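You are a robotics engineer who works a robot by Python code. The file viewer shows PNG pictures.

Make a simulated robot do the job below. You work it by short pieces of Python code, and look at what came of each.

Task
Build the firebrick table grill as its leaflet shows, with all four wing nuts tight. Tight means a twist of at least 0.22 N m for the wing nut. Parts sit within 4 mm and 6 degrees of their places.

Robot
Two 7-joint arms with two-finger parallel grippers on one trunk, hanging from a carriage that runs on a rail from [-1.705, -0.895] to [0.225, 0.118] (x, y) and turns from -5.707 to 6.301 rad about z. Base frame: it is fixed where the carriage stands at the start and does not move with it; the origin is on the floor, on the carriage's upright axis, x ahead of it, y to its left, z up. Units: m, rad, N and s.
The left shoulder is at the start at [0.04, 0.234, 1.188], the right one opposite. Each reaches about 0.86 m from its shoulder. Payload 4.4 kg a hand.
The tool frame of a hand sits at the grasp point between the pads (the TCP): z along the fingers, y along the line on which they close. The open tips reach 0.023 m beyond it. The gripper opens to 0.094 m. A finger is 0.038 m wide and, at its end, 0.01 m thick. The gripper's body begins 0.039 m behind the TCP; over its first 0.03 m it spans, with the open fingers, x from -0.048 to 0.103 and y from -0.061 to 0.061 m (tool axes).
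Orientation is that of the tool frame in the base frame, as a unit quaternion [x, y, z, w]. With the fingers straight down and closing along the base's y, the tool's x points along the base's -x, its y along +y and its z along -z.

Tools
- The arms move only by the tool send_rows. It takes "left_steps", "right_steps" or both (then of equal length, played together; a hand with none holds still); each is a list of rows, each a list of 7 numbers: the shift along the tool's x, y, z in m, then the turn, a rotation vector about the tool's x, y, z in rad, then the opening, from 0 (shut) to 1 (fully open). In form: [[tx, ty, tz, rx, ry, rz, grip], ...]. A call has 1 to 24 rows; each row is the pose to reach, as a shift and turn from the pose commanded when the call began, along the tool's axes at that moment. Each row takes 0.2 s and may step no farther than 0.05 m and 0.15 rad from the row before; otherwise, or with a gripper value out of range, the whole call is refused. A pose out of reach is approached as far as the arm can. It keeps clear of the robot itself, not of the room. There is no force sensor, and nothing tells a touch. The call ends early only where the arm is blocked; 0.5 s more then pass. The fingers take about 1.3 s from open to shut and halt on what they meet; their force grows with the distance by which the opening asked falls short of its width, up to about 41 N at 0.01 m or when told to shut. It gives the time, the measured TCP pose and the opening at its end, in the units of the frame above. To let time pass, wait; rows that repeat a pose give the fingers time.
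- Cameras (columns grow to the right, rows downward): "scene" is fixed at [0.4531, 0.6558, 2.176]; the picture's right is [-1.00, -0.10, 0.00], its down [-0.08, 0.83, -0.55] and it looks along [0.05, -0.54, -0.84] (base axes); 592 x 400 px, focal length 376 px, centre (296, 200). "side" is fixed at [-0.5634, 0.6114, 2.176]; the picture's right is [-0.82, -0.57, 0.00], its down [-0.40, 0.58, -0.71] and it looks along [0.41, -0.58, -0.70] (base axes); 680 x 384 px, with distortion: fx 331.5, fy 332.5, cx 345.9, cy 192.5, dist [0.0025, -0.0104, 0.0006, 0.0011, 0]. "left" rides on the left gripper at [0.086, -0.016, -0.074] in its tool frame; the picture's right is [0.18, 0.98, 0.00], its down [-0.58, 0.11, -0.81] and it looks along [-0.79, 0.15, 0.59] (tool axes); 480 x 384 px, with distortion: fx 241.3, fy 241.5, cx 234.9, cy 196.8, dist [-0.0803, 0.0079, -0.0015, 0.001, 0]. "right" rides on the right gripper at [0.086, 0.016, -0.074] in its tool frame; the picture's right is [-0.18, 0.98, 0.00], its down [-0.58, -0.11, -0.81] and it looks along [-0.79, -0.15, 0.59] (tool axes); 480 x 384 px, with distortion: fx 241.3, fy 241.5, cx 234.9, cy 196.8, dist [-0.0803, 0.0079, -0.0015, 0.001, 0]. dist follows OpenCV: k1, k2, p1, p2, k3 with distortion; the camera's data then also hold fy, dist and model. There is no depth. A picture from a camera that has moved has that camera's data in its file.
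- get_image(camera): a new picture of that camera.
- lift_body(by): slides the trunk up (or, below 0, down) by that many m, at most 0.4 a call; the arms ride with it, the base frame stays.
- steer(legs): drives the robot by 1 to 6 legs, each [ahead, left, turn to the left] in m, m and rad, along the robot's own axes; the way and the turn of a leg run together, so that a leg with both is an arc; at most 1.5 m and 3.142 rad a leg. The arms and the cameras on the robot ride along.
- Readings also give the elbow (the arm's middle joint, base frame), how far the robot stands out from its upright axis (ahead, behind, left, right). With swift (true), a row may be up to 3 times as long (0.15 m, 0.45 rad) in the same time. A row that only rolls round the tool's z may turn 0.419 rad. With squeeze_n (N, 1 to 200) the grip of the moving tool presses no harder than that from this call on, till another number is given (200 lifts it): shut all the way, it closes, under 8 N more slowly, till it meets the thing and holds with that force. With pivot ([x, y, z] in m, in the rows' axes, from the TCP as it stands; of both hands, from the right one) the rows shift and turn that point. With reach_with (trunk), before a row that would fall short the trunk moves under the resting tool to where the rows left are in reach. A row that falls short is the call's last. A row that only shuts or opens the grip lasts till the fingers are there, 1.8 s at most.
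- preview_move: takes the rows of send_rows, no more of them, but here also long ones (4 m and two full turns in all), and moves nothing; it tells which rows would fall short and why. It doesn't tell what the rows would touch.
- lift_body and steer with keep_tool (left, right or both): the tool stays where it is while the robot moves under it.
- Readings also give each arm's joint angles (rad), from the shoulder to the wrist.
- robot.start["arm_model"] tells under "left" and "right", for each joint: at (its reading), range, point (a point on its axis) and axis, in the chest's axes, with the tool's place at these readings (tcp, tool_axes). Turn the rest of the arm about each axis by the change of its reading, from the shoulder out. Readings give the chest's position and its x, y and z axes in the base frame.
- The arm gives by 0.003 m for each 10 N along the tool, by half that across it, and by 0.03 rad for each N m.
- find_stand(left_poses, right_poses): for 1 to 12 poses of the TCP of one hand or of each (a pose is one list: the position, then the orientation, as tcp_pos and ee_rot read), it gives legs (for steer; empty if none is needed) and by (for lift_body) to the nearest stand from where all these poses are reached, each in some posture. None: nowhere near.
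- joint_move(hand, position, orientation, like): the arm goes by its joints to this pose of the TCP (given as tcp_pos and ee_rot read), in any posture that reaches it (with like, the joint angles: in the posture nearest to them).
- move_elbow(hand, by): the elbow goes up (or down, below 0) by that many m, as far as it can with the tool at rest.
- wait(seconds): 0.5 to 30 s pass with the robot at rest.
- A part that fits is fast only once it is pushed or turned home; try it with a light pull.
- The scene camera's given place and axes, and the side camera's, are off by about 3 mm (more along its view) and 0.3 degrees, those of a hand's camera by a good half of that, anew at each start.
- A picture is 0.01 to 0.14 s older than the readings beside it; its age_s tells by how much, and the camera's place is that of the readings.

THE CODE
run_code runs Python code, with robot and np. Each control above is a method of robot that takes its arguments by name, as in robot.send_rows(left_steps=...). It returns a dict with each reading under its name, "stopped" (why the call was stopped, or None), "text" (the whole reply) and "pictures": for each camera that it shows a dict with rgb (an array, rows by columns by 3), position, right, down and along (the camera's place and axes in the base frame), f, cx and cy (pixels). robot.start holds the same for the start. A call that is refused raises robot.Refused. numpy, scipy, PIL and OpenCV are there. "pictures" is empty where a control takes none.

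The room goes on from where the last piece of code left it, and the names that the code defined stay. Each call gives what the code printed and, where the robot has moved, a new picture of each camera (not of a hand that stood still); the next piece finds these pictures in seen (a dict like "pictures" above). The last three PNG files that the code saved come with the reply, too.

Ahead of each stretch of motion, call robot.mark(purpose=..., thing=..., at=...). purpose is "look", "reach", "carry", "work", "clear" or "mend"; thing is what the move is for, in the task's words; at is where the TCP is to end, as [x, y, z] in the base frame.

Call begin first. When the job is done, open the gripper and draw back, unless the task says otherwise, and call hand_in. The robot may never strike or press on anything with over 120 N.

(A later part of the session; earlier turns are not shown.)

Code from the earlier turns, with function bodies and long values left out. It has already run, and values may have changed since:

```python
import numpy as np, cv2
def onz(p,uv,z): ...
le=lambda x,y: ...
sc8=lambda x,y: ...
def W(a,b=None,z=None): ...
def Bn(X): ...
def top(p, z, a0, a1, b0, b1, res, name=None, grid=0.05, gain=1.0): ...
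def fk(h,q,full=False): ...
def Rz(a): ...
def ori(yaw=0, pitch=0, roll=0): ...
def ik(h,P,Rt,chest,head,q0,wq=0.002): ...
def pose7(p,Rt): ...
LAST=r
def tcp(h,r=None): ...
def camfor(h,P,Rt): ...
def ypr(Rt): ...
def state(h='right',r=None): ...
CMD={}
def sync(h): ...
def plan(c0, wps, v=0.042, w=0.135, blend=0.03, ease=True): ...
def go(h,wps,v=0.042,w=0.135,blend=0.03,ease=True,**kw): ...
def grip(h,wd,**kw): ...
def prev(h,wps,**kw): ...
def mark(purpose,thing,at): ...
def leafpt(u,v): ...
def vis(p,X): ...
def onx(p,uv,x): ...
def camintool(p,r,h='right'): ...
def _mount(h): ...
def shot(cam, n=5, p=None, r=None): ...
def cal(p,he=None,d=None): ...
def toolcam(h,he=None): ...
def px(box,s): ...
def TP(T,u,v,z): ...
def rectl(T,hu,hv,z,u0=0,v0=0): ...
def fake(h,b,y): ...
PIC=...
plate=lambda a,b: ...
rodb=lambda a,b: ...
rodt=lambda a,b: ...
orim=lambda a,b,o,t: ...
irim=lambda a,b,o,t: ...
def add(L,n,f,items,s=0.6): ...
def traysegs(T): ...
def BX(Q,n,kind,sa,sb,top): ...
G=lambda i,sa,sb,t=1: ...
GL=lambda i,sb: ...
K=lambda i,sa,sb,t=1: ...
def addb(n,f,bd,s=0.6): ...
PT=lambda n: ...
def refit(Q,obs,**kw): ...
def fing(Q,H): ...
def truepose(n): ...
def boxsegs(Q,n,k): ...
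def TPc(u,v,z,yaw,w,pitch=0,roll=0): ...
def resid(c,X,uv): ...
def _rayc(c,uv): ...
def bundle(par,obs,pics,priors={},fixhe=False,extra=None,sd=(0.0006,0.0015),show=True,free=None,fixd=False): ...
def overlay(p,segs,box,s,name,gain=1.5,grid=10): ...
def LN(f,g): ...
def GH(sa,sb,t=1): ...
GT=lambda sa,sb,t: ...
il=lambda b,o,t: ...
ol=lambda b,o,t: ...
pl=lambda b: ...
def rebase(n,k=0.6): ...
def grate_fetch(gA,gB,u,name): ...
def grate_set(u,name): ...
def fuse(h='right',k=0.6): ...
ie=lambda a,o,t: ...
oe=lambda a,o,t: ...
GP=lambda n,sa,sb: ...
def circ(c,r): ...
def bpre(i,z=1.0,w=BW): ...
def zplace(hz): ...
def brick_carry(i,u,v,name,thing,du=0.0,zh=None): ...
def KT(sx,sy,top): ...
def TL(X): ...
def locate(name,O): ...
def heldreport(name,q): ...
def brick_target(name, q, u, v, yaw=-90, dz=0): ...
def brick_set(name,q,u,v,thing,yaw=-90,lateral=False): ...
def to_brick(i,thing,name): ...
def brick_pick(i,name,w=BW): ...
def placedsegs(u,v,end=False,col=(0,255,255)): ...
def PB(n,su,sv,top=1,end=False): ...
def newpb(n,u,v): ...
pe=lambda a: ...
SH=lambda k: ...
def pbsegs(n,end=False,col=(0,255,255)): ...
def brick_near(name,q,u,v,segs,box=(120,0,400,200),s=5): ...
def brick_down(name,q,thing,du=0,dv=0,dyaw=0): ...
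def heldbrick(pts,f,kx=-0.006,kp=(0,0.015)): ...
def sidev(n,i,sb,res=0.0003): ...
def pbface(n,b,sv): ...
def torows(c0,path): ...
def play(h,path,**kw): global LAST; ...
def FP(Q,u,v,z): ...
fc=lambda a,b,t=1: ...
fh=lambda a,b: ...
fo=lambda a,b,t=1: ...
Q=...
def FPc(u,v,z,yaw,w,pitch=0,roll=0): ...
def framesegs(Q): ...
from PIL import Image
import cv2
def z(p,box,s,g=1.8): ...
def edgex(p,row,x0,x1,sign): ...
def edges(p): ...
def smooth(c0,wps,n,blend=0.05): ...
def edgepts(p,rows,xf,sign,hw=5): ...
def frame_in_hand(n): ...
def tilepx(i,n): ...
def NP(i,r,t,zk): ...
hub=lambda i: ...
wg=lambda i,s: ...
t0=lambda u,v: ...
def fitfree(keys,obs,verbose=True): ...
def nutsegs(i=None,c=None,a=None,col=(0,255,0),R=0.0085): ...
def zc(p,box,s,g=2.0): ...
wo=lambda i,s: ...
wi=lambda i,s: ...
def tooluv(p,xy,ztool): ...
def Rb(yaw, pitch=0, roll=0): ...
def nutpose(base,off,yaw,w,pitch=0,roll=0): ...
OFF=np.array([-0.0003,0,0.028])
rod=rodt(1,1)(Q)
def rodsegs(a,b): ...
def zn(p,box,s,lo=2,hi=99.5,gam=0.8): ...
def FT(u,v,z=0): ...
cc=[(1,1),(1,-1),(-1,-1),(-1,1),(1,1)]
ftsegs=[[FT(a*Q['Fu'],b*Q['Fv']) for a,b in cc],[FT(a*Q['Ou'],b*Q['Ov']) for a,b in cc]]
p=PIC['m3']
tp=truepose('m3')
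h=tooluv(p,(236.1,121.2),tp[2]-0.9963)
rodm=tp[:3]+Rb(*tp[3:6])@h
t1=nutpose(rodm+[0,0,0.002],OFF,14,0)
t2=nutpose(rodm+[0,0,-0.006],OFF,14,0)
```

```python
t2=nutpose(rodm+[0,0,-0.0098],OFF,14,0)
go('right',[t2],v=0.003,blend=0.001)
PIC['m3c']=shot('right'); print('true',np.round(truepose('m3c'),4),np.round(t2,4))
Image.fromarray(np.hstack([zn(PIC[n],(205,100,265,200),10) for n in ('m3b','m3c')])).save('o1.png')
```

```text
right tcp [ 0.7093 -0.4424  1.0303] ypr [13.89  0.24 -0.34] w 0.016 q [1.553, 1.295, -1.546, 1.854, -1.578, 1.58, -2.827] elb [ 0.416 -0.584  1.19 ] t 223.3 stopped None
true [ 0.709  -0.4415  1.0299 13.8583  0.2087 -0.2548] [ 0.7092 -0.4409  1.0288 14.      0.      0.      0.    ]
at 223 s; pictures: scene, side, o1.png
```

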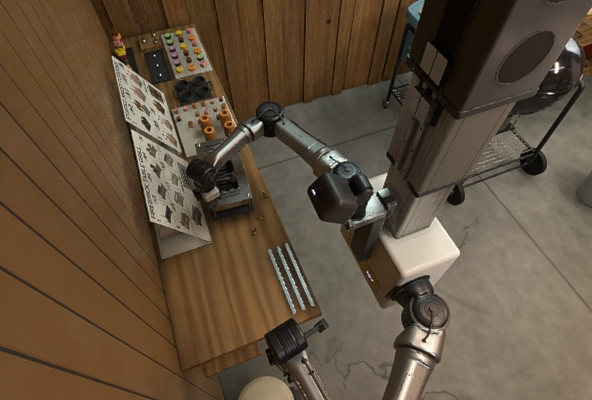

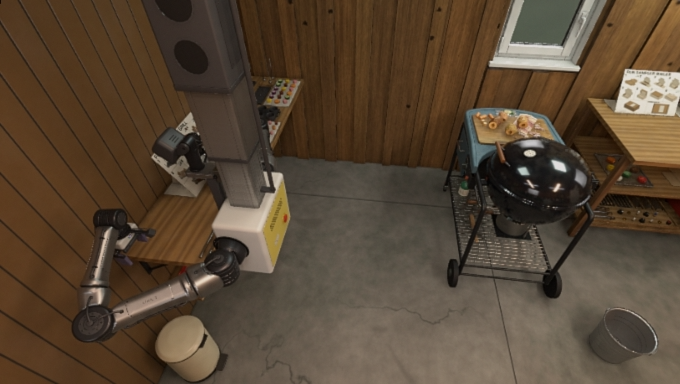

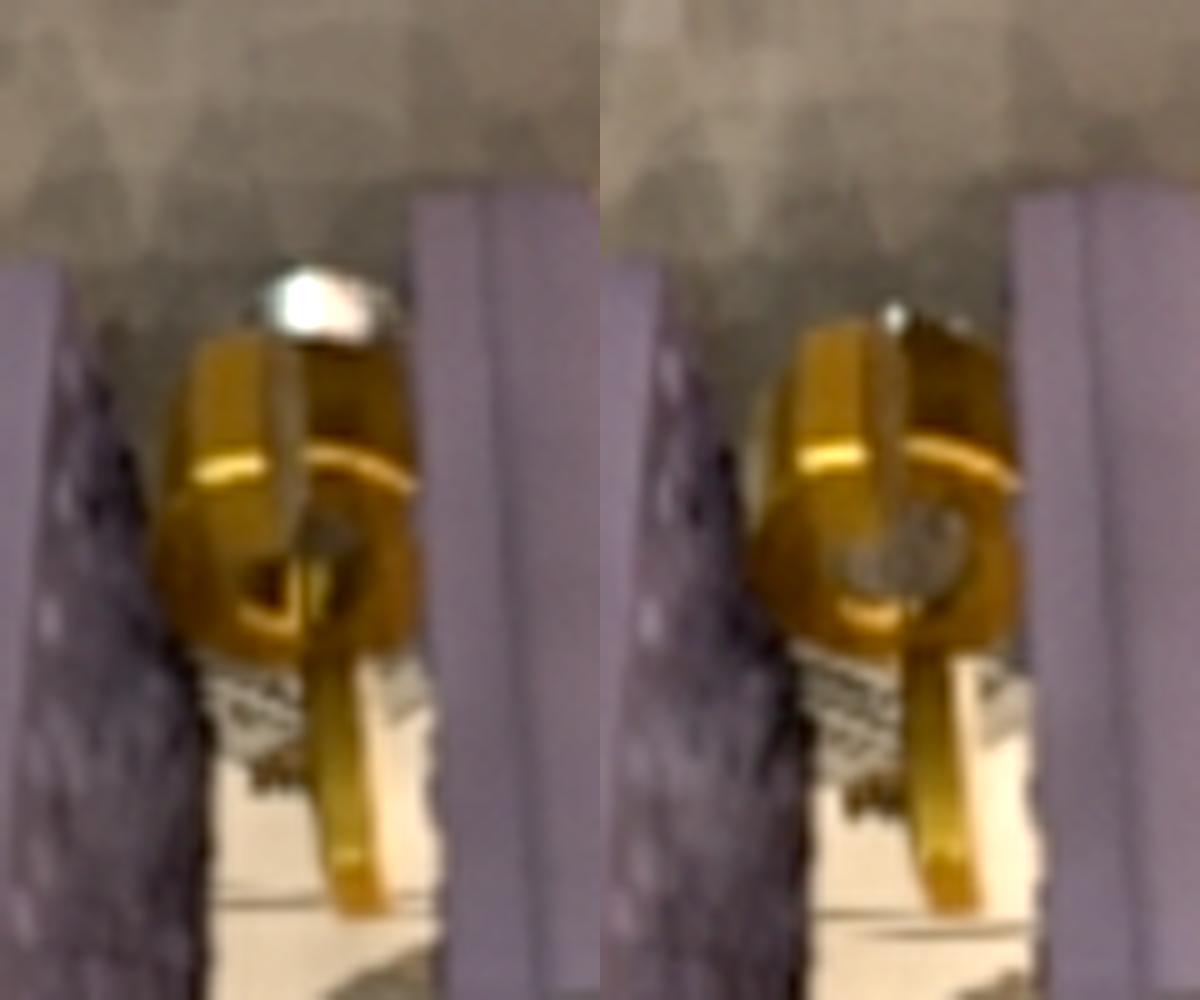

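```python
def ramp(total,step=0.40,first=0.2):
    # eased list of cumulative angles
    n=max(2,int(np.ceil((abs(total)-2*first)/step))+2)
    w=np.ones(n); w[0]=w[-1]=0.5
    while abs(total)*w.max()/w.sum()>step: n+=1; w=np.ones(n); w[0]=w[-1]=0.5
    return np.cumsum(w)/w.sum()
def turn(deg,dz=0.0,wd=None,step=0.40,**kw):
    a=np.radians(deg); s=ramp(a,step); c=CMD['right']
    wd=c[6] if wd is None else wd
    rows=[[0,0,dz*k,0,0,a*k,wd/0.094] for k in s]
    r=robot.send_rows(right_steps=rows,**kw); LAST.clear(); LAST.update(r)
    c[3]-=deg; c[2]-=dz; c[6]=wd
    state(); return r
def pose_avg(n):
    PIC[n]=shot('right'); t=truepose(n); c=CMD['right']; d=t-c[:6]; d[3]=(d[3]+180)%360-180
    print(n,'true',np.round(t,4),'true-cmd',np.round(d*[1000,1000,1000,1,1,1],2),'w',LAST['right_width']); return t
r=turn(315,0.001,squeeze_n=15)
pose_avg('m3d'); print([l for l in LAST['text'].split('\n') if 'allow' in l])
Image.fromarray(np.hstack([zn(PIC[n],(205,100,265,200),10) for n in ('m3c','m3d')])).save('o1.png')
```

```text
right tcp [ 0.708  -0.4431  1.0269] ypr [58.74 -0.32 -0.01] w 0.0154 q [1.538, 1.295, -1.532, 1.852, -1.58, 1.583, 2.67] elb [ 0.416 -0.586  1.188] t 226.9 stopped None
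m3d true [ 0.7086 -0.4436  1.0266 58.8011 -0.3084 -0.0043] true-cmd [-0.51 -2.68 -1.23 -0.2  -0.31 -0.  ] w 0.0154
["right joints allow a turn about the tool's z of: [0.349, -5.585]"]
at 227 s; pictures: scene, right, side, o1.png
```

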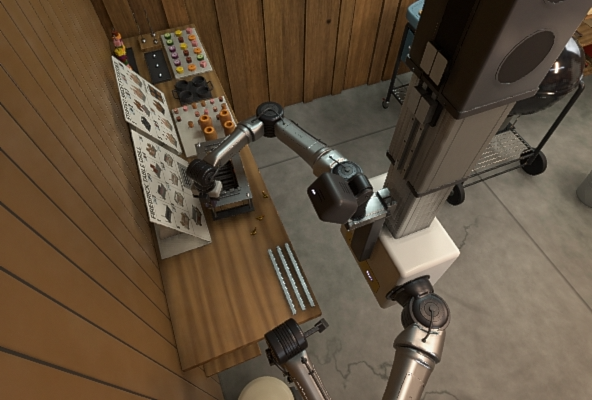

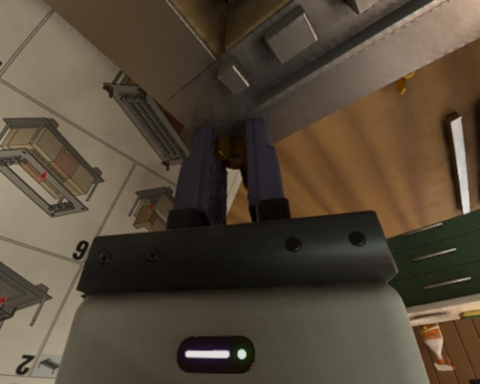

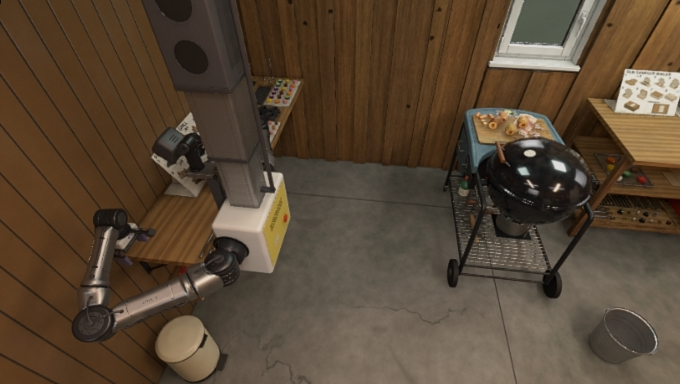

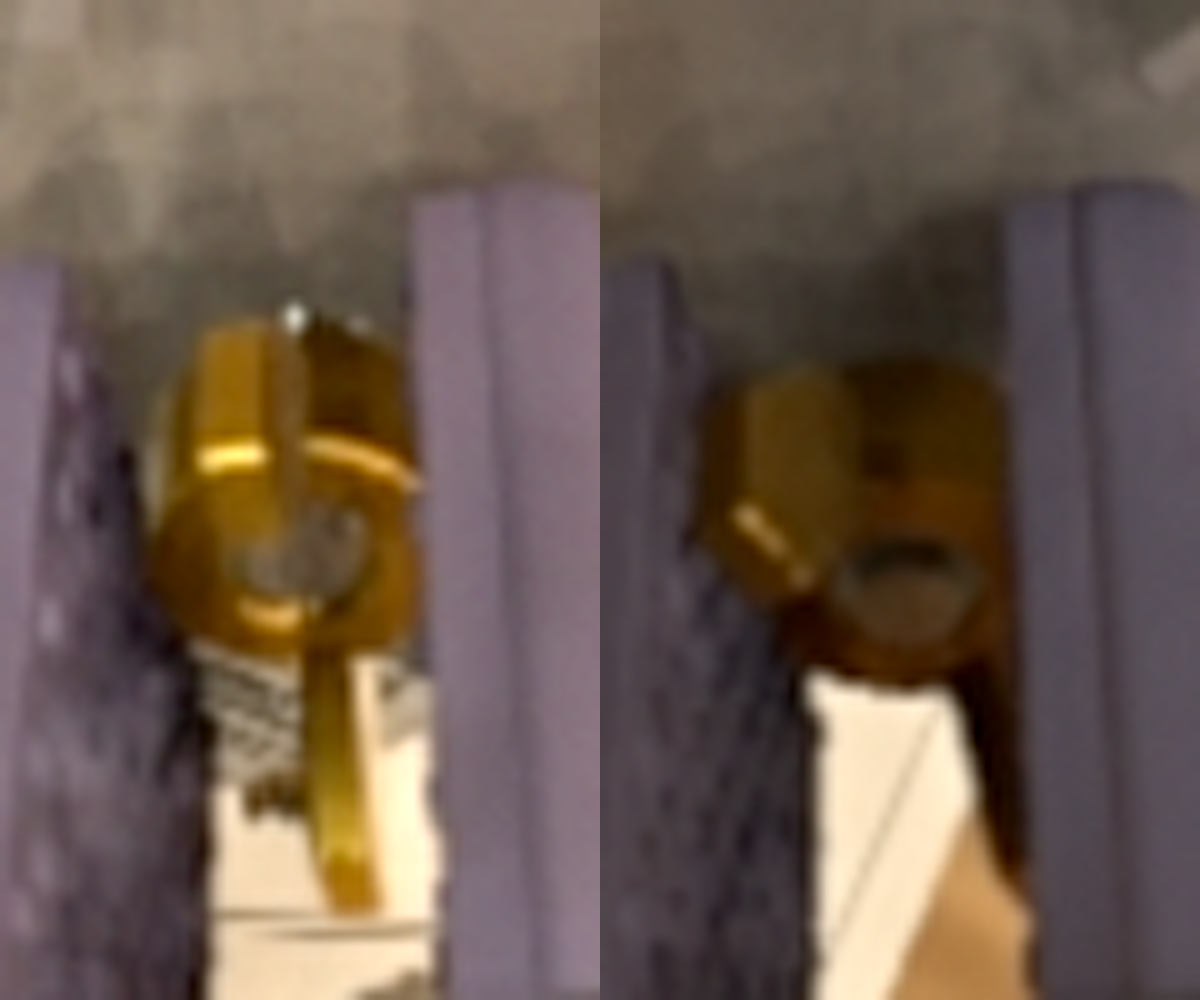

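```python
Image.fromarray(zn(PIC['m3d'],(160,0,400,170),6,1,99,0.8)).save('o1.png')
Image.fromarray(zn(PIC['m3c'],(130,0,290,160),6,1,99,0.8)).save('o2.png')
```

```text
at 227 s; pictures: o1.png, o2.png
```

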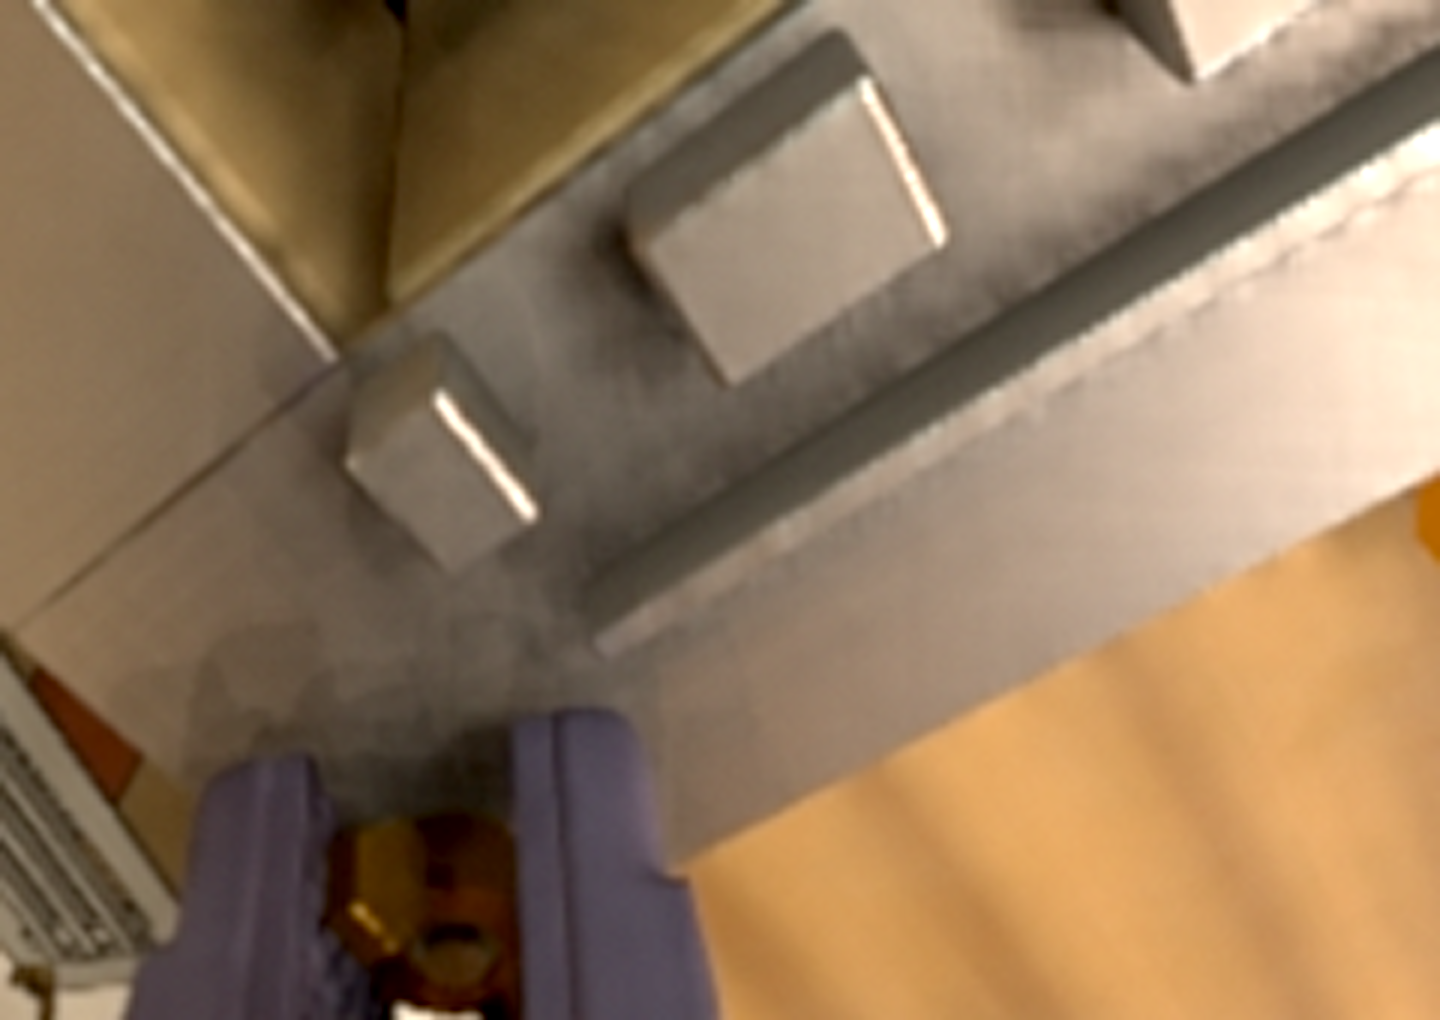

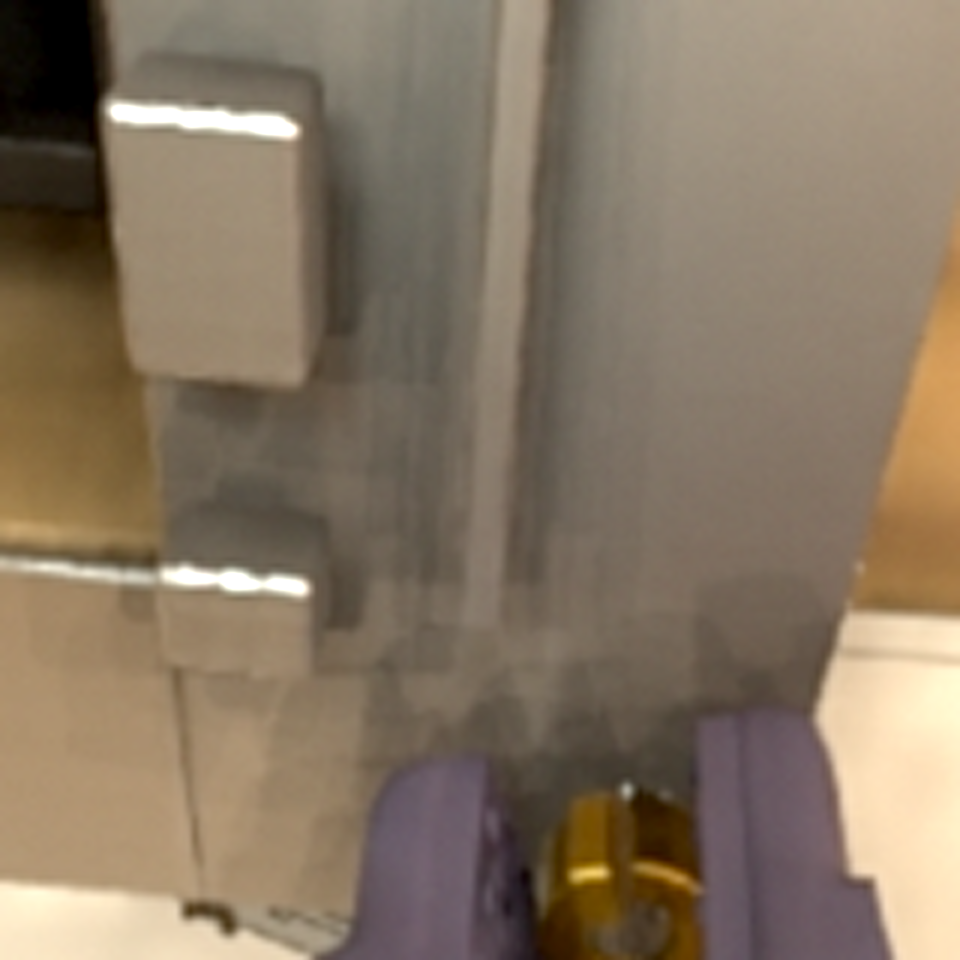

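```python
Q.update(Gu=0.001,Gv=0.0005,Gr=0.0,Gz=0.9963,tu0=0.109,tu1=0.121,tv0=0.0075,tv1=0.022,tv2=0.037,tv3=0.045,th=0.011,rbu=0.1355,rbv=0.042,rbh=0.011)
def G(ku,su,kv,sv,kh=None):
    def f(Q):
        u=su*(Q[ku] if isinstance(ku,str) else ku); v=sv*(Q[kv] if isinstance(kv,str) else kv)
        return TP(Q,Q['Gu']+u+v*Q['Gr'],Q['Gv']+v-u*Q['Gr'],Q['Gz']+(Q[kh] if kh else 0))
    return f
OC=[]
add(OC,'m3d',px((160,0),6),[(G('tu0',1,'tv2',1,'th'),(437,393)),(G('tu1',1,'tv2',1,'th'),(535,520)),(G('tu1',1,'tv3',1,'th'),(450,575)),(G('tu0',1,'tv3',1,'th'),(347,460)),(G('tu0',1,'tv2',1),(437,335)),(G('rbu',1,'rbv',1,'rbh'),(605,657)),
 (G('tu0',1,'tv0',1,'th'),(863,78)),(G('tu1',1,'tv0',1,'th'),(945,243)),(G('tu1',1,'tv1',1,'th'),(730,388)),(G('tu0',1,'tv1',1,'th'),(630,240)),(G('tu0',1,'tv0',1),(840,28)),(G('Ou',1,'Ov',1),(337,362)),(G('tu1',1,'tv0',-1,'th'),(1195,80))],0.7)
add(OC,'m3c',px((130,0),6),[(G('tu0',1,'tv2',1,'th'),(160,572)),(G('tu1',1,'tv2',1,'th'),(310,585)),(G('tu1',1,'tv3',1,'th'),(312,675)),(G('tu0',1,'tv3',1,'th'),(165,668)),(G('rbu',1,'rbv',1,'rbh'),(498,630)),
 (G('tu0',1,'tv0',1,'th'),(108,108)),(G('tu1',1,'tv0',1,'th'),(302,125)),(G('tu1',1,'tv1',1,'th'),(303,388)),(G('tu0',1,'tv1',1,'th'),(130,378)),(G('tu1',1,'tv0',1),(322,72))],0.7)
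fitfree(['Gu','Gv','Gz','tu0','tu1','tv0','tv1','tv2','tv3','th','rbu','rbv','rbh'],OC)
rl=TL(rodm); print('rod',rl)
for nm,f in (('tooth',G('tu1',1,'tv3',1,'th')),('rib',G('rbu',1,'rbv',1,'rbh'))): X=f(Q); print(nm,np.round(X,4),np.linalg.norm((X-rodm)[:2]))
for n,xy,z_ in (('m3c',(234.8,155.2),1.0107),('m3d',(235.7,160.3),1.0107)):
    X=onz(cal(PIC[n]),np.array(xy),z_); print(n,'rod top',np.round(X,4),np.round(Bn(X),4))
```

```text
rms 1.11 max 3.05 m3c
{'Gu': (0.0013, 0.0003), 'Gv': (0.0012, 0.0001), 'Gz': (0.9954, 0.0004), 'tu0': (0.1099, 0.0003), 'tu1': (0.1214, 0.0003), 'tv0': (0.0079, 0.0001), 'tv1': (0.0239, 0.0002), 'tv2': (0.0392, 0.0002), 'tv3': (0.0471, 0.0002), 'th': (0.0099, 0.0005), 'rbu': (0.1357, 0.0004), 'rbv': (0.0424, 0.0004), 'rbh': (0.0073, 0.0008)}
rod [0.1522 0.0684 0.1053]
tooth [ 0.6869 -0.4686  1.0053] 0.035774346070807705
rib [ 0.6834 -0.4539  1.0028] 0.029125388755682848
m3c rod top [ 0.8335 -0.0613  1.0107] [ 0.7095 -0.4416  1.0107]
m3d rod top [ 0.8335 -0.0624  1.0107] [ 0.709  -0.4426  1.0107]
at 227 s; pictures: none, as the robot has not moved
```

```python
def toolshift(target):
    c=CMD['right']; return Rb(c[3],c[4],c[5]).T@(np.array(target[:3])-c[:3])
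def send(rows,**kw):
    r=robot.send_rows(right_steps=[list(map(float,x)) for x in rows],**kw); LAST.clear(); LAST.update(r); state()
    if r['stopped']: print('STOPPED',r['stopped'])
    return r
def backswing(target,deg,wopen=0.045,wclose=0.019,**kw):
    # open, go to target while starting to swing back by deg (counter-clockwise), close
    d=toolshift(target); a=-np.radians(deg); s=ramp(a,0.41); g=wopen/0.094
    rows=[[0,0,0,0,0,0,g],[*d,0,0,0,g]]+[[*d,0,0,a*k,g] for k in s]
    if wclose is not None: rows.append([*d,0,0,a,wclose/0.094])
    r=send(rows,**kw); c=CMD['right']; c[:3]=target[:3]; c[3]+=deg; c[6]=wopen if wclose is None else wclose
    return r
print(np.round(CMD['right'],4))
c=CMD['right']; tp=truepose('m3d'); c[:3]=tp[:3]
rodm=np.array([0.7093,-0.4418,1.0107])
backswing([rodm[0],rodm[1],1.0325],319,squeeze_n=15)
pose_avg('m3e'); print([l for l in LAST['text'].split('\n') if 'allow' in l])
Image.fromarray(np.hstack([zn(PIC[n],(185,100,285,200),8) for n in ('m3d','m3e')])).save('o1.png')
```

```text
[   0.7092   -0.4409    1.0278 -301.        0.        0.        0.    ]
right tcp [ 0.7107 -0.4414  1.0324] ypr [18.21  0.06 -0.15] w 0.0301 q [1.538, 1.29, -1.525, 1.848, -1.578, 1.587, -2.904] elb [ 0.419 -0.588  1.19 ] t 233.0 stopped None
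m3e true [ 0.7104 -0.4413  1.0322 18.277   0.1107 -0.1995] true-cmd [ 1.11  0.46 -0.34  0.28  0.11 -0.2 ] w 0.0301
["right joints allow a turn about the tool's z of: [5.76, 0.0]"]
at 233 s; pictures: scene, right, side, o1.png
```

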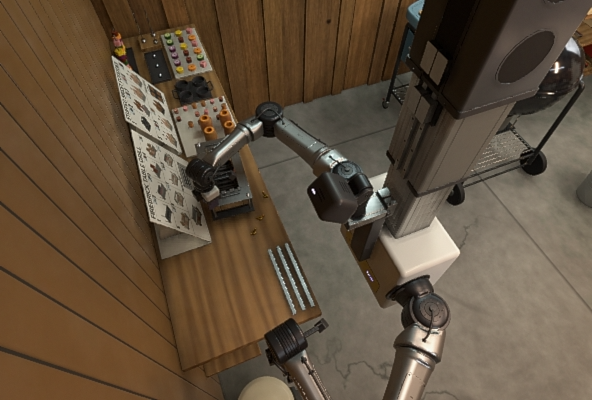

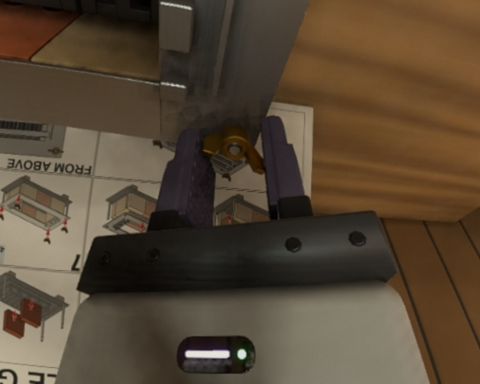

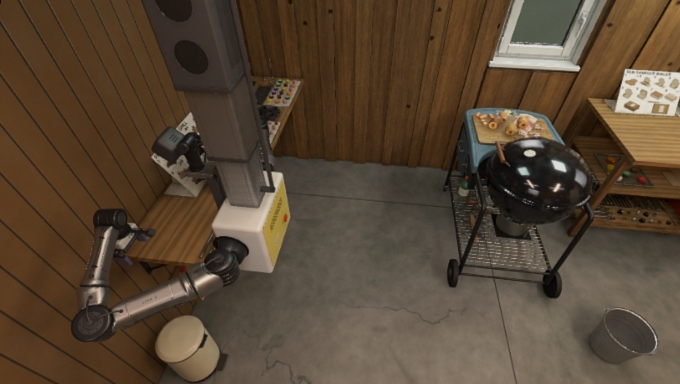

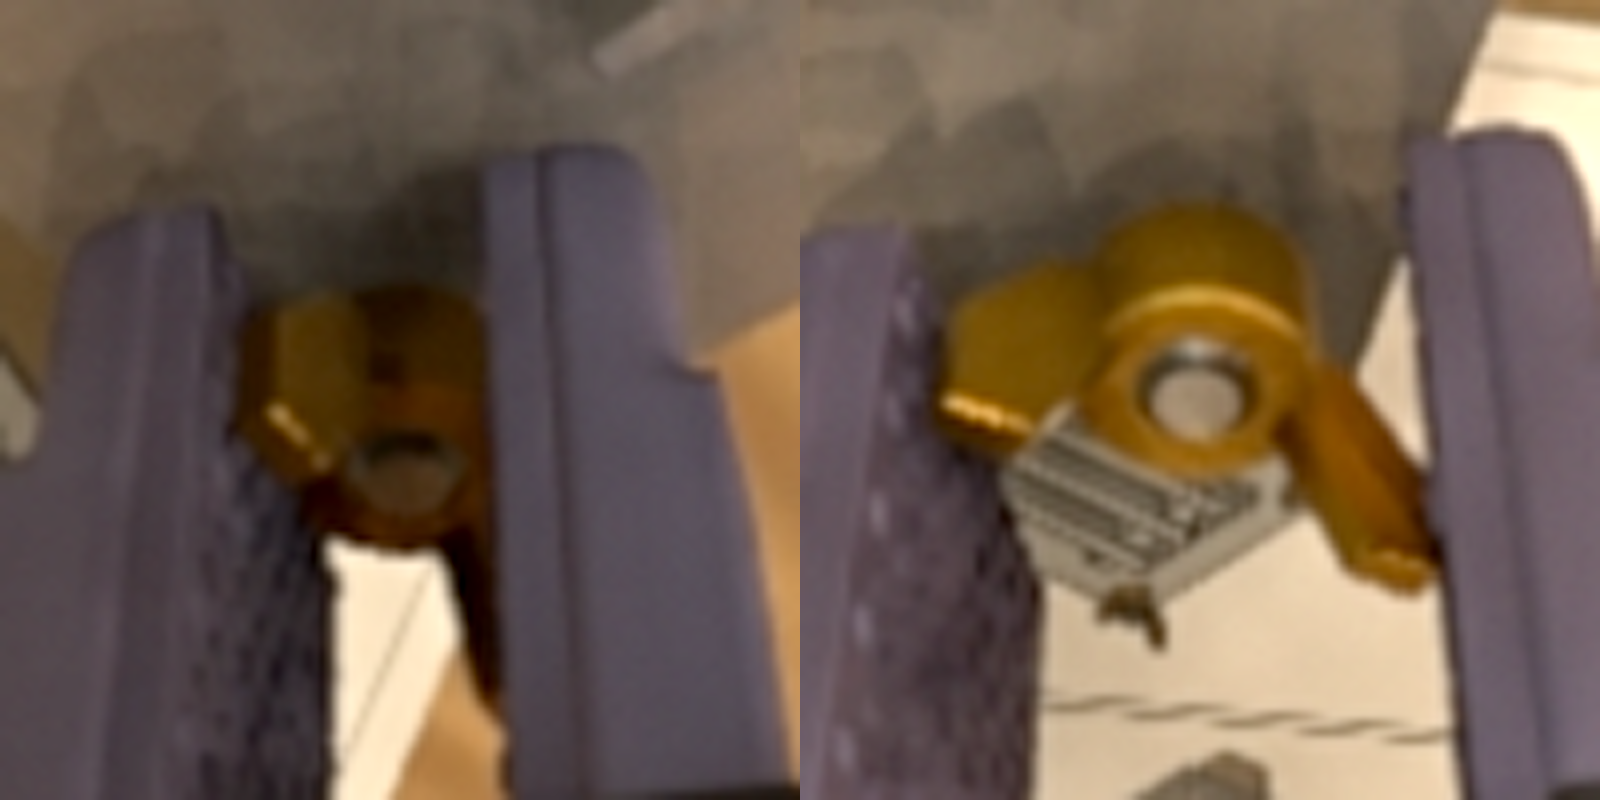

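```python
def ang2(n,a,b,z_):
    c=cal(PIC[n]); A=Bn(onz(c,np.array(a),z_)); B=Bn(onz(c,np.array(b),z_)); d=B-A; return np.degrees(np.arctan2(d[1],d[0])),np.linalg.norm(d),(A+B)/2
f=px((185,100),8)
for z_ in (1.018,1.019,1.020): print(z_,ang2('m3e',f(185,432),f(592,575),z_))
c=cal(PIC['m3e']); R_=Bn(onz(c,f(395,402),1.0107)); print('rod top',R_)
for z_ in (1.008,1.009,1.010): print('hub',z_,Bn(onz(c,f(395,385),z_))-R_)
c=cal(PIC['m3d']); R_=Bn(onz(c,f(406,482),1.0107)); Wg=Bn(onz(c,f(285,452),1.0197)); d=R_-Wg; print('m3d wing',np.degrees(np.arctan2(d[1],d[0])),np.linalg.norm(d[:2]))
print(PIC['m3e']['P'] if 'P' in PIC['m3e'] else '')
r=robot.get_image(camera='right'); print(r.get('right_width'))
Image.fromarray(zn(PIC['m3e'],(195,110,275,185),14)).save('o1.png')
```

```text
1.018 (np.float64(70.9196326913399), np.float64(0.030367966072629274), array([ 0.7117, -0.4416,  1.018 ]))
1.019 (np.float64(70.9196326913397), np.float64(0.030031092331377005), array([ 0.7107, -0.4418,  1.019 ]))
1.02 (np.float64(70.9196326913398), np.float64(0.029694218590124558), array([ 0.7096, -0.4419,  1.02  ]))
rod top [ 0.7092 -0.4421  1.0107]
hub 1.008 [ 0.0009  0.0001 -0.0027]
hub 1.009 [ 0.     -0.     -0.0017]
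hub 1.01 [-0.0009 -0.0001 -0.0007]
m3d wing 80.23601794106068 0.01359282081138284
[ 0.8341 -0.0606  1.0322]
None
at 233 s; pictures: o1.png
```

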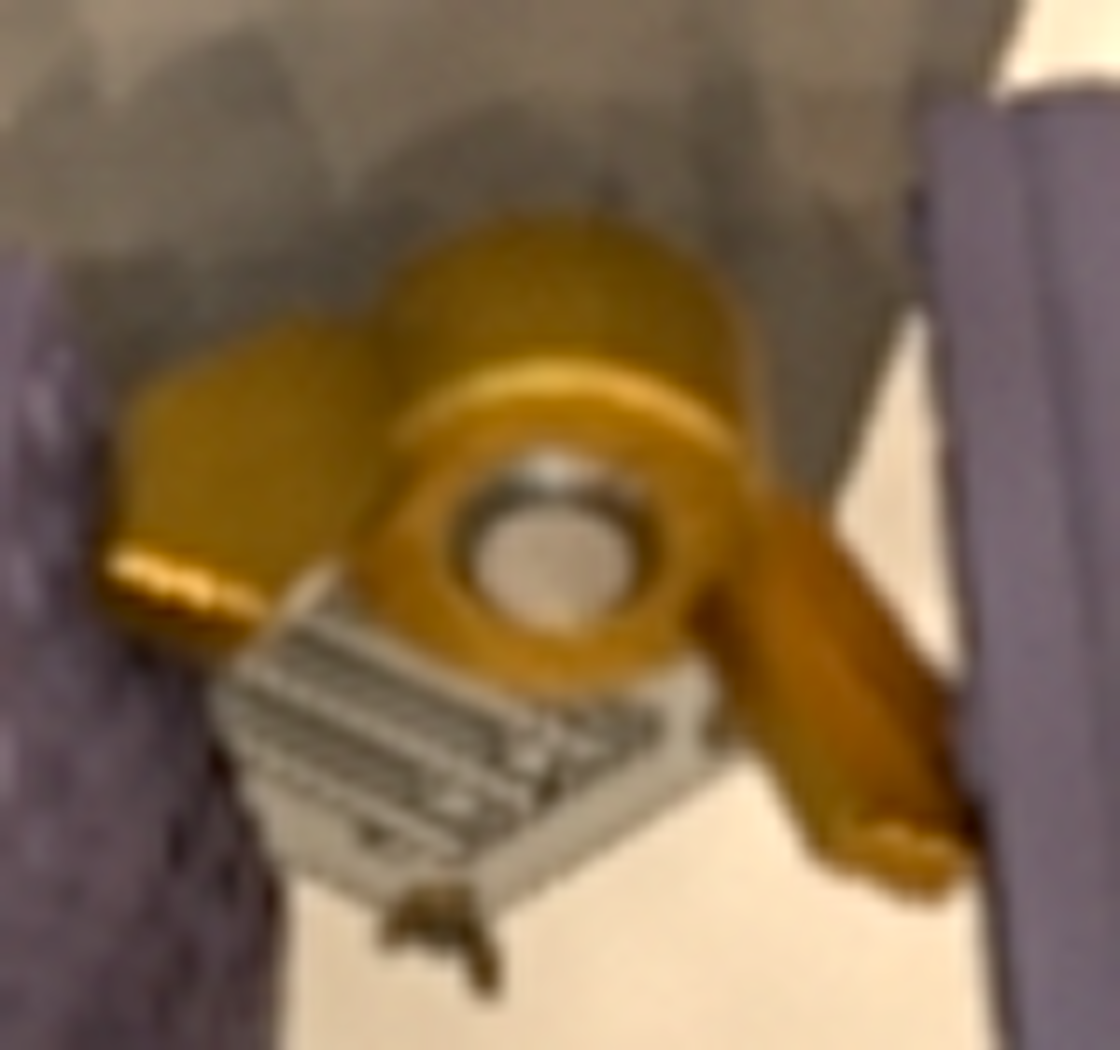

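```python
turn(200,0.0007)
pose_avg('m3f')
Image.fromarray(np.hstack([zn(PIC[n],(185,100,285,200),8) for n in ('m3e','m3f')])).save('o1.png')
```

```text
right tcp [ 0.7113 -0.4411  1.0321] ypr [178.07  -0.06   0.25] w 0.019 q [1.525, 1.288, -1.508, 1.85, -1.581, 1.597, 0.593] elb [ 0.419 -0.585  1.187] t 235.5 stopped None
m3f true [  0.711   -0.44     1.0318 178.0939   0.0017   0.27  ] true-cmd [1.65 1.81 0.01 0.09 0.   0.27] w 0.019
at 235 s; pictures: scene, right, side, o1.png
```

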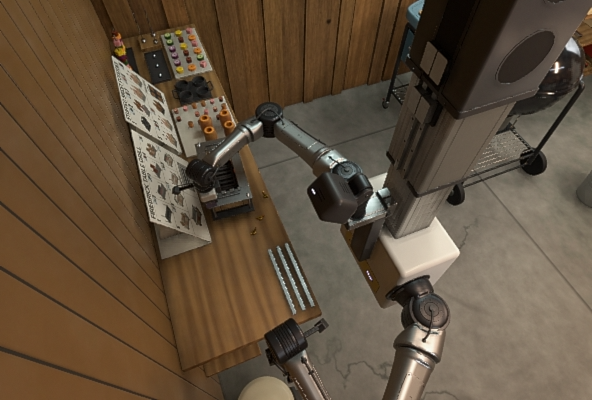

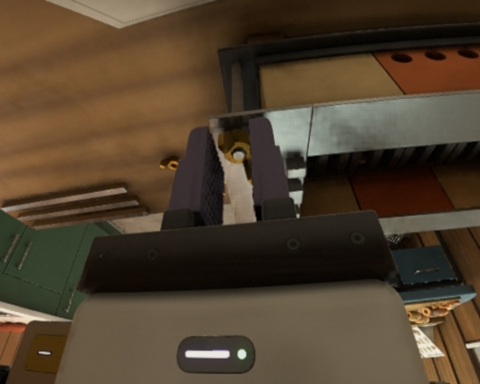

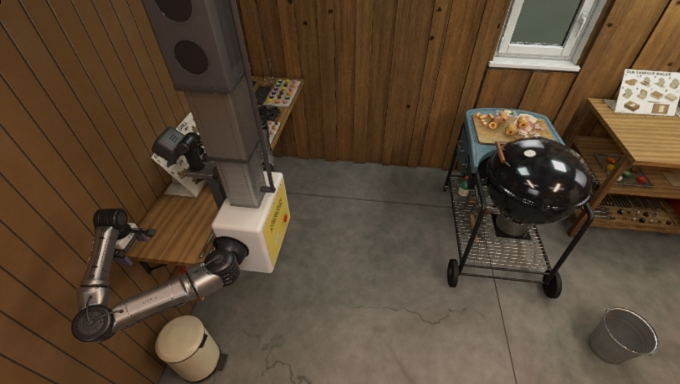

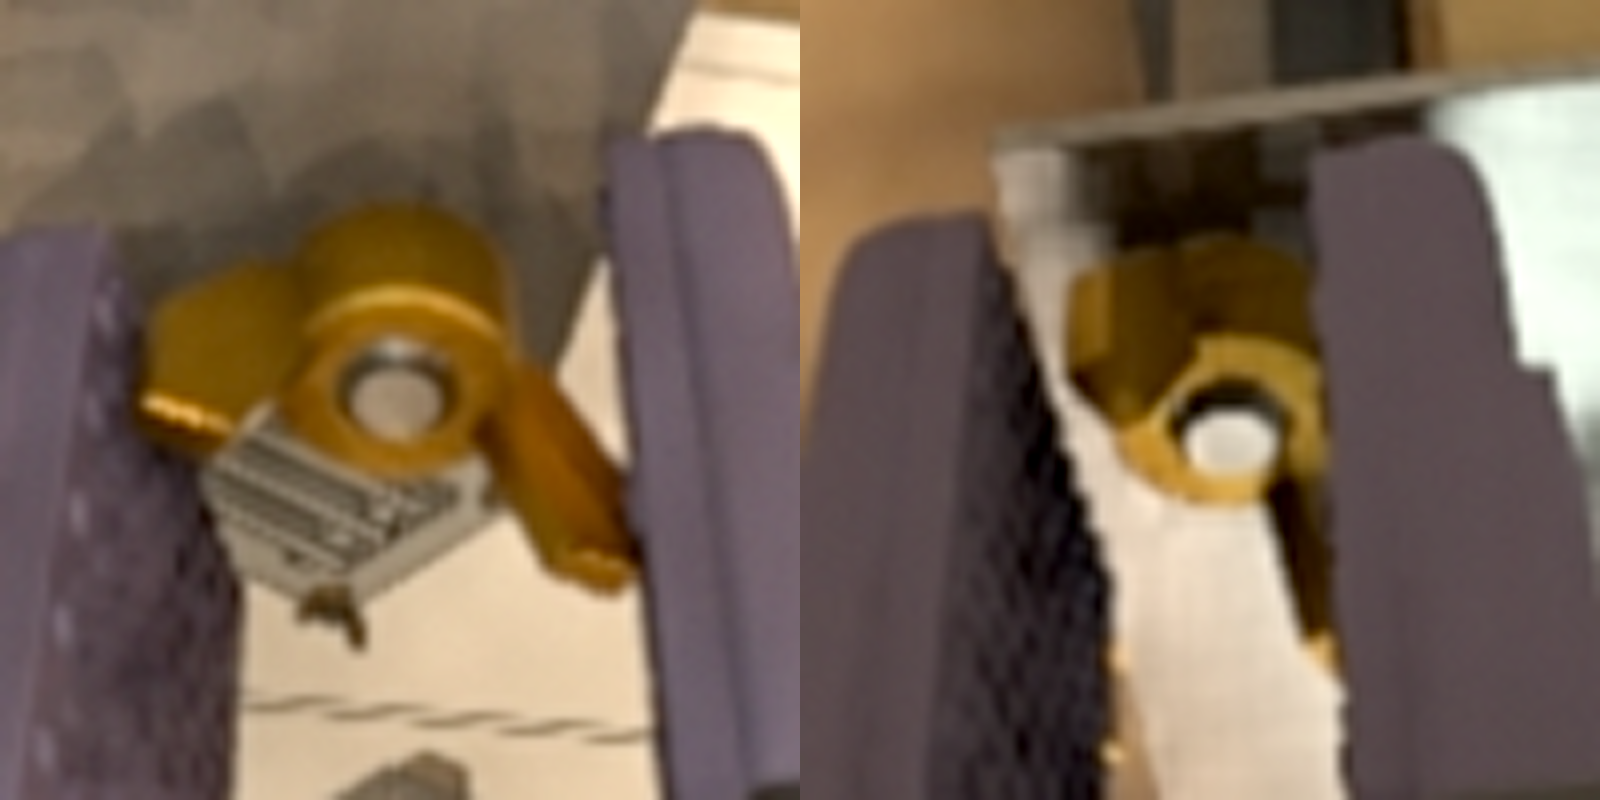

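```python
def drive(deg,target=None,wd=None,step=0.41,**kw):
    c=CMD['right']; d=toolshift(target) if target is not None else np.zeros(3)
    a=np.radians(deg); s=ramp(a,step); wd=c[6] if wd is None else wd
    rows=[[*(d*min(1,(i+1)/min(4,len(s)))),0,0,a*k,wd/0.094] for i,k in enumerate(s)]
    r=send(rows,**kw); c[3]-=deg; c[6]=wd
    if target is not None: c[:3]=target[:3]
    return r
def reb(n,k=0.8):
    t=truepose(n); CMD['right'][:3]+=k*(t[:3]-CMD['right'][:3])
reb('m3f')
ax=[rodm[0],rodm[1]-0.0002,1.0315]
drive(133,ax)
PIC['m3g']=shot('right'); reb('m3g'); print(np.round(truepose('m3g'),4))
backswing(ax,333)
PIC['m3h']=shot('right'); reb('m3h'); print(np.round(truepose('m3h'),4))
Image.fromarray(np.hstack([zn(PIC[n],(185,100,285,200),8) for n in ('m3g','m3h')])).save('o1.png')
```

```text
right tcp [ 0.7103 -0.4425  1.0318] ypr [44.9  -0.2  -0.28] w 0.019 q [1.552, 1.293, -1.539, 1.852, -1.578, 1.588, 2.911] elb [ 0.415 -0.586  1.19 ] t 237.4 stopped None
[ 0.71   -0.4421  1.032  45.01   -0.1622 -0.2534]
right tcp [ 0.7088 -0.4428  1.0307] ypr [18.36  0.21 -0.09] w 0.0194 q [1.532, 1.299, -1.517, 1.857, -1.578, 1.587, -2.906] elb [ 0.412 -0.589  1.187] t 244.1 stopped None
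[ 0.7081 -0.4417  1.0309 18.3717  0.1795 -0.0212]
at 244 s; pictures: scene, right, side, o1.png
```

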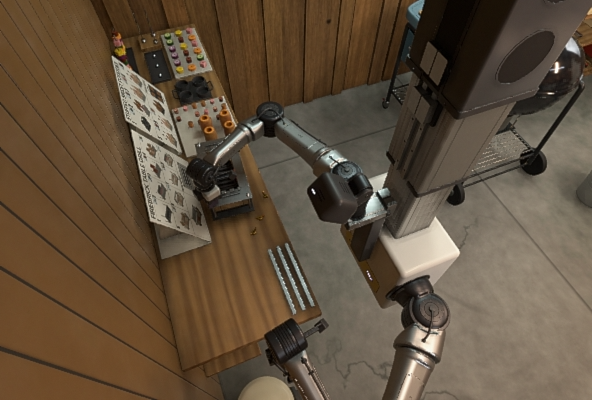

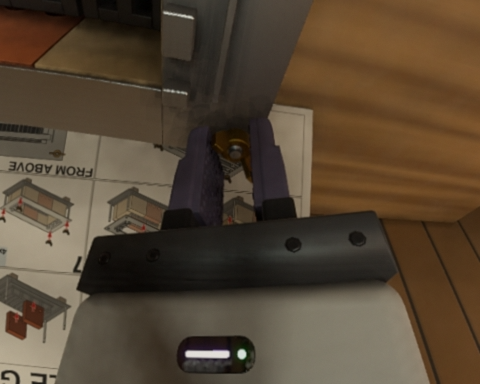

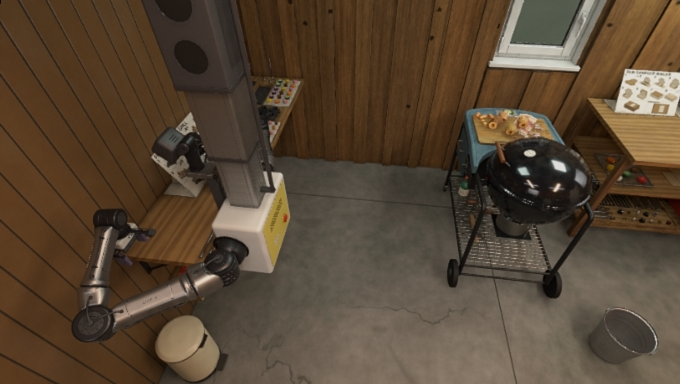

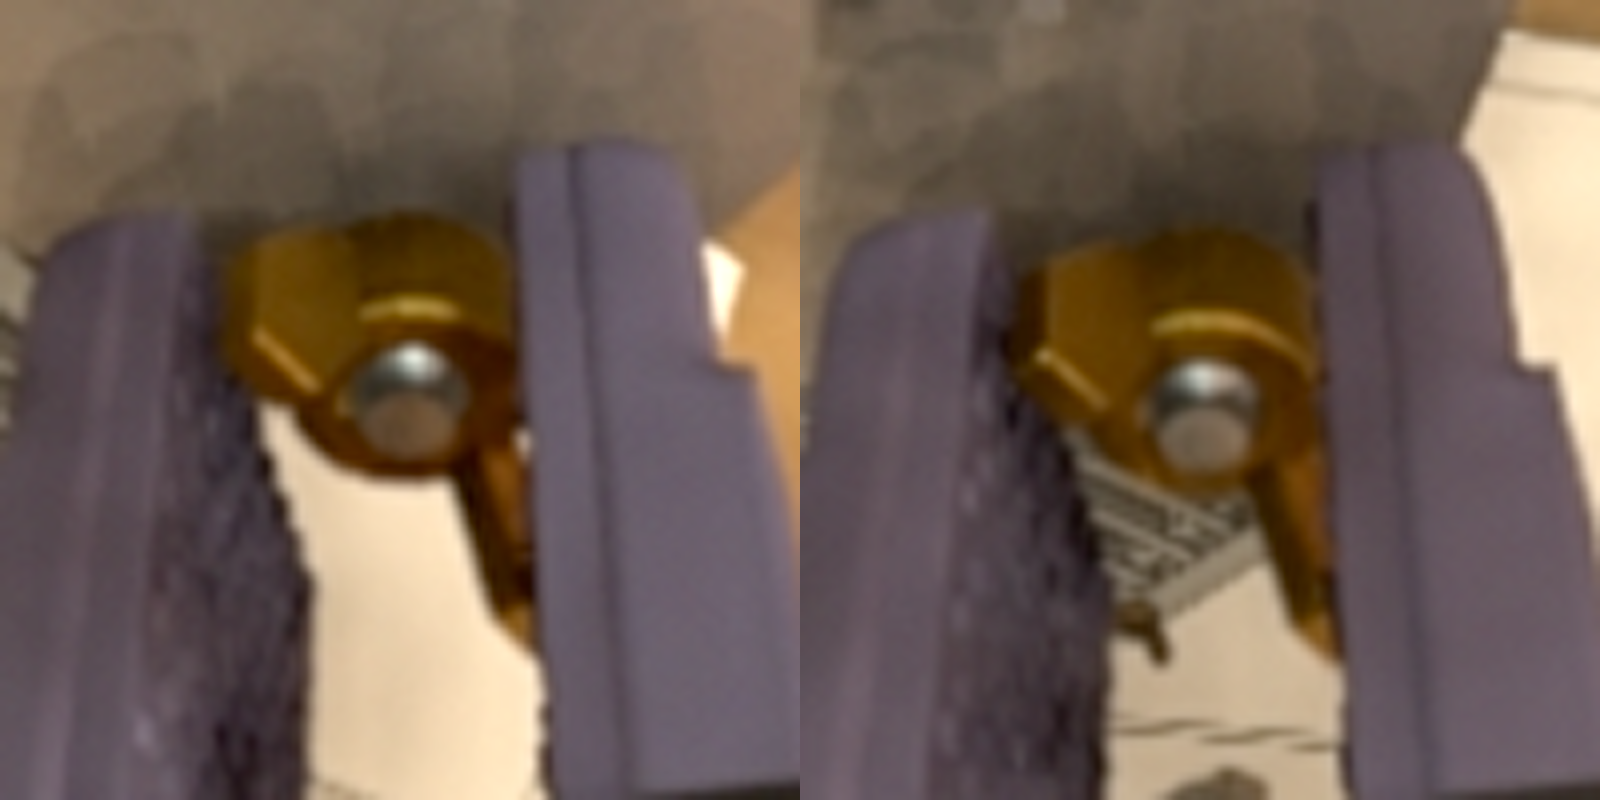

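```python
drive(240,ax)
PIC['m3i']=shot('right'); reb('m3i'); print(np.round(truepose('m3i'),4))
Image.fromarray(np.hstack([zn(PIC[n],(185,100,285,200),8) for n in ('m3h','m3i')])).save('o1.png')
```

```text
right tcp [ 0.7101 -0.4419  1.0314] ypr [137.94  -0.26   0.2 ] w 0.0168 q [1.578, 1.293, -1.559, 1.852, -1.569, 1.592, 1.29] elb [ 0.416 -0.585  1.188] t 246.9 stopped None
[  0.7093  -0.4419   1.0314 138.0268  -0.2934   0.2155]
at 247 s; pictures: scene, right, side, o1.png
```

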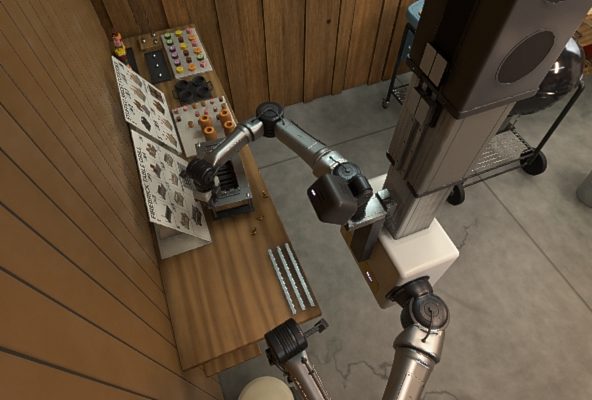

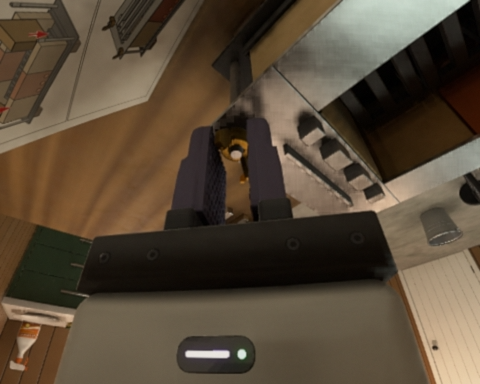

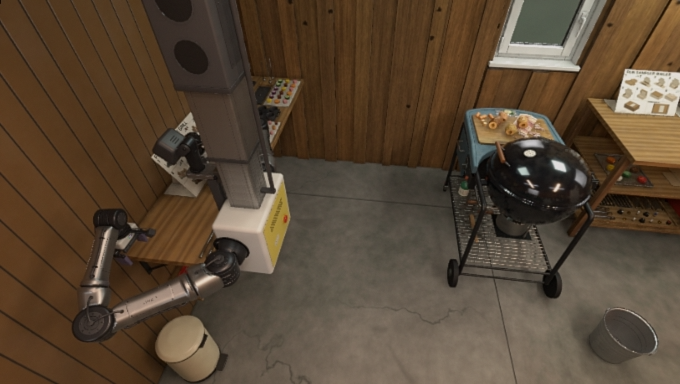

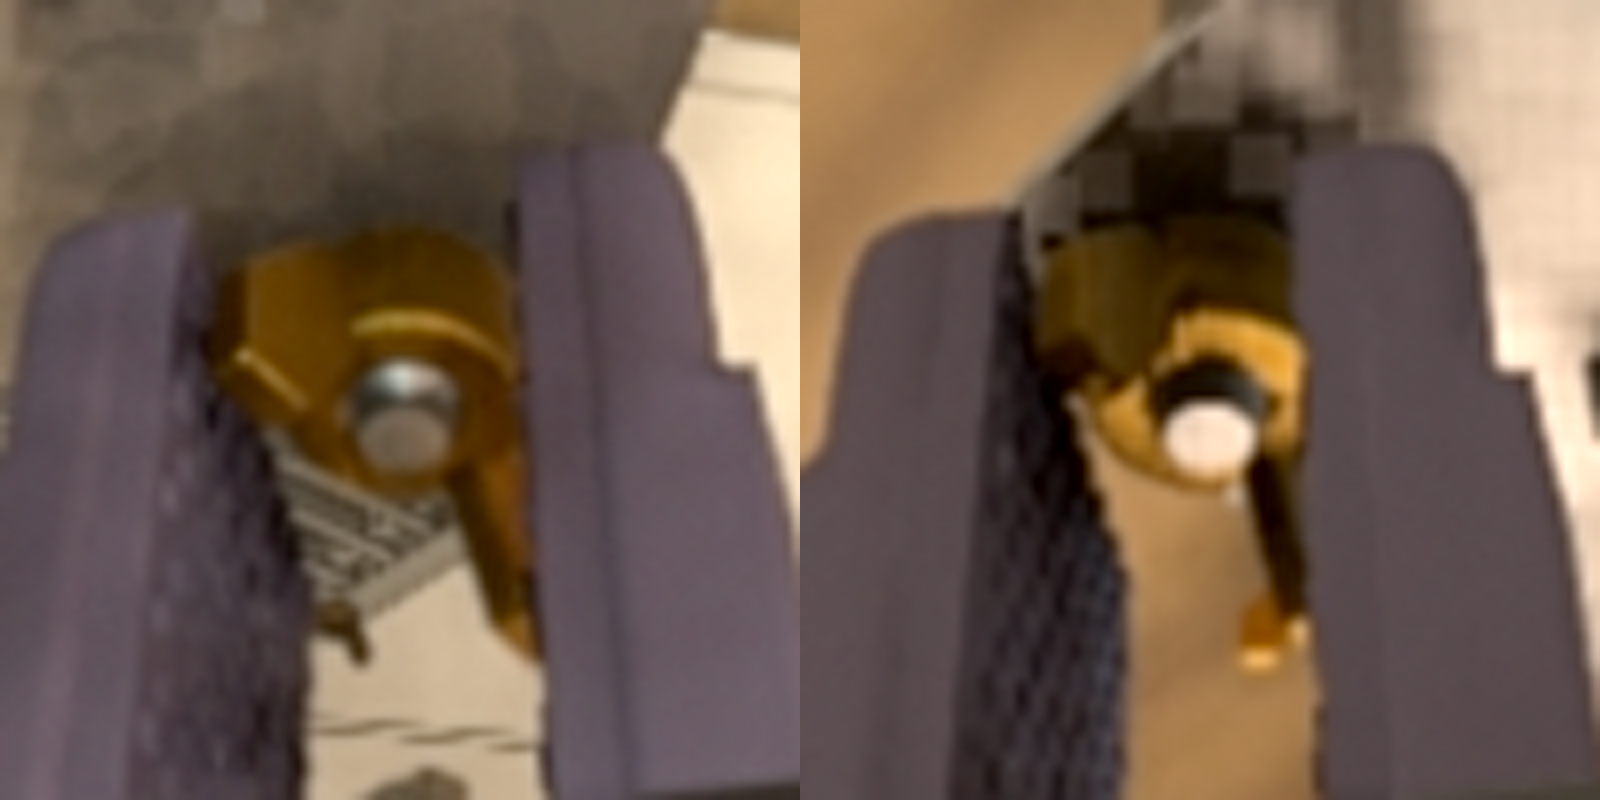

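```python
drive(93,ax)
PIC['m3j']=shot('right'); reb('m3j'); print(np.round(truepose('m3j'),4))
Image.fromarray(np.hstack([zn(PIC[n],(185,100,285,200),8) for n in ('m3g','m3j')])).save('o1.png')
```

```text
right tcp [ 0.7101 -0.4414  1.0313] ypr [45.06 -0.07 -0.09] w 0.0193 q [1.522, 1.293, -1.503, 1.85, -1.58, 1.597, 2.911] elb [ 0.417 -0.587  1.184] t 248.3 stopped None
[ 0.71   -0.4413  1.0315 45.0158 -0.1163 -0.0707]
at 248 s; pictures: scene, right, side, o1.png
```

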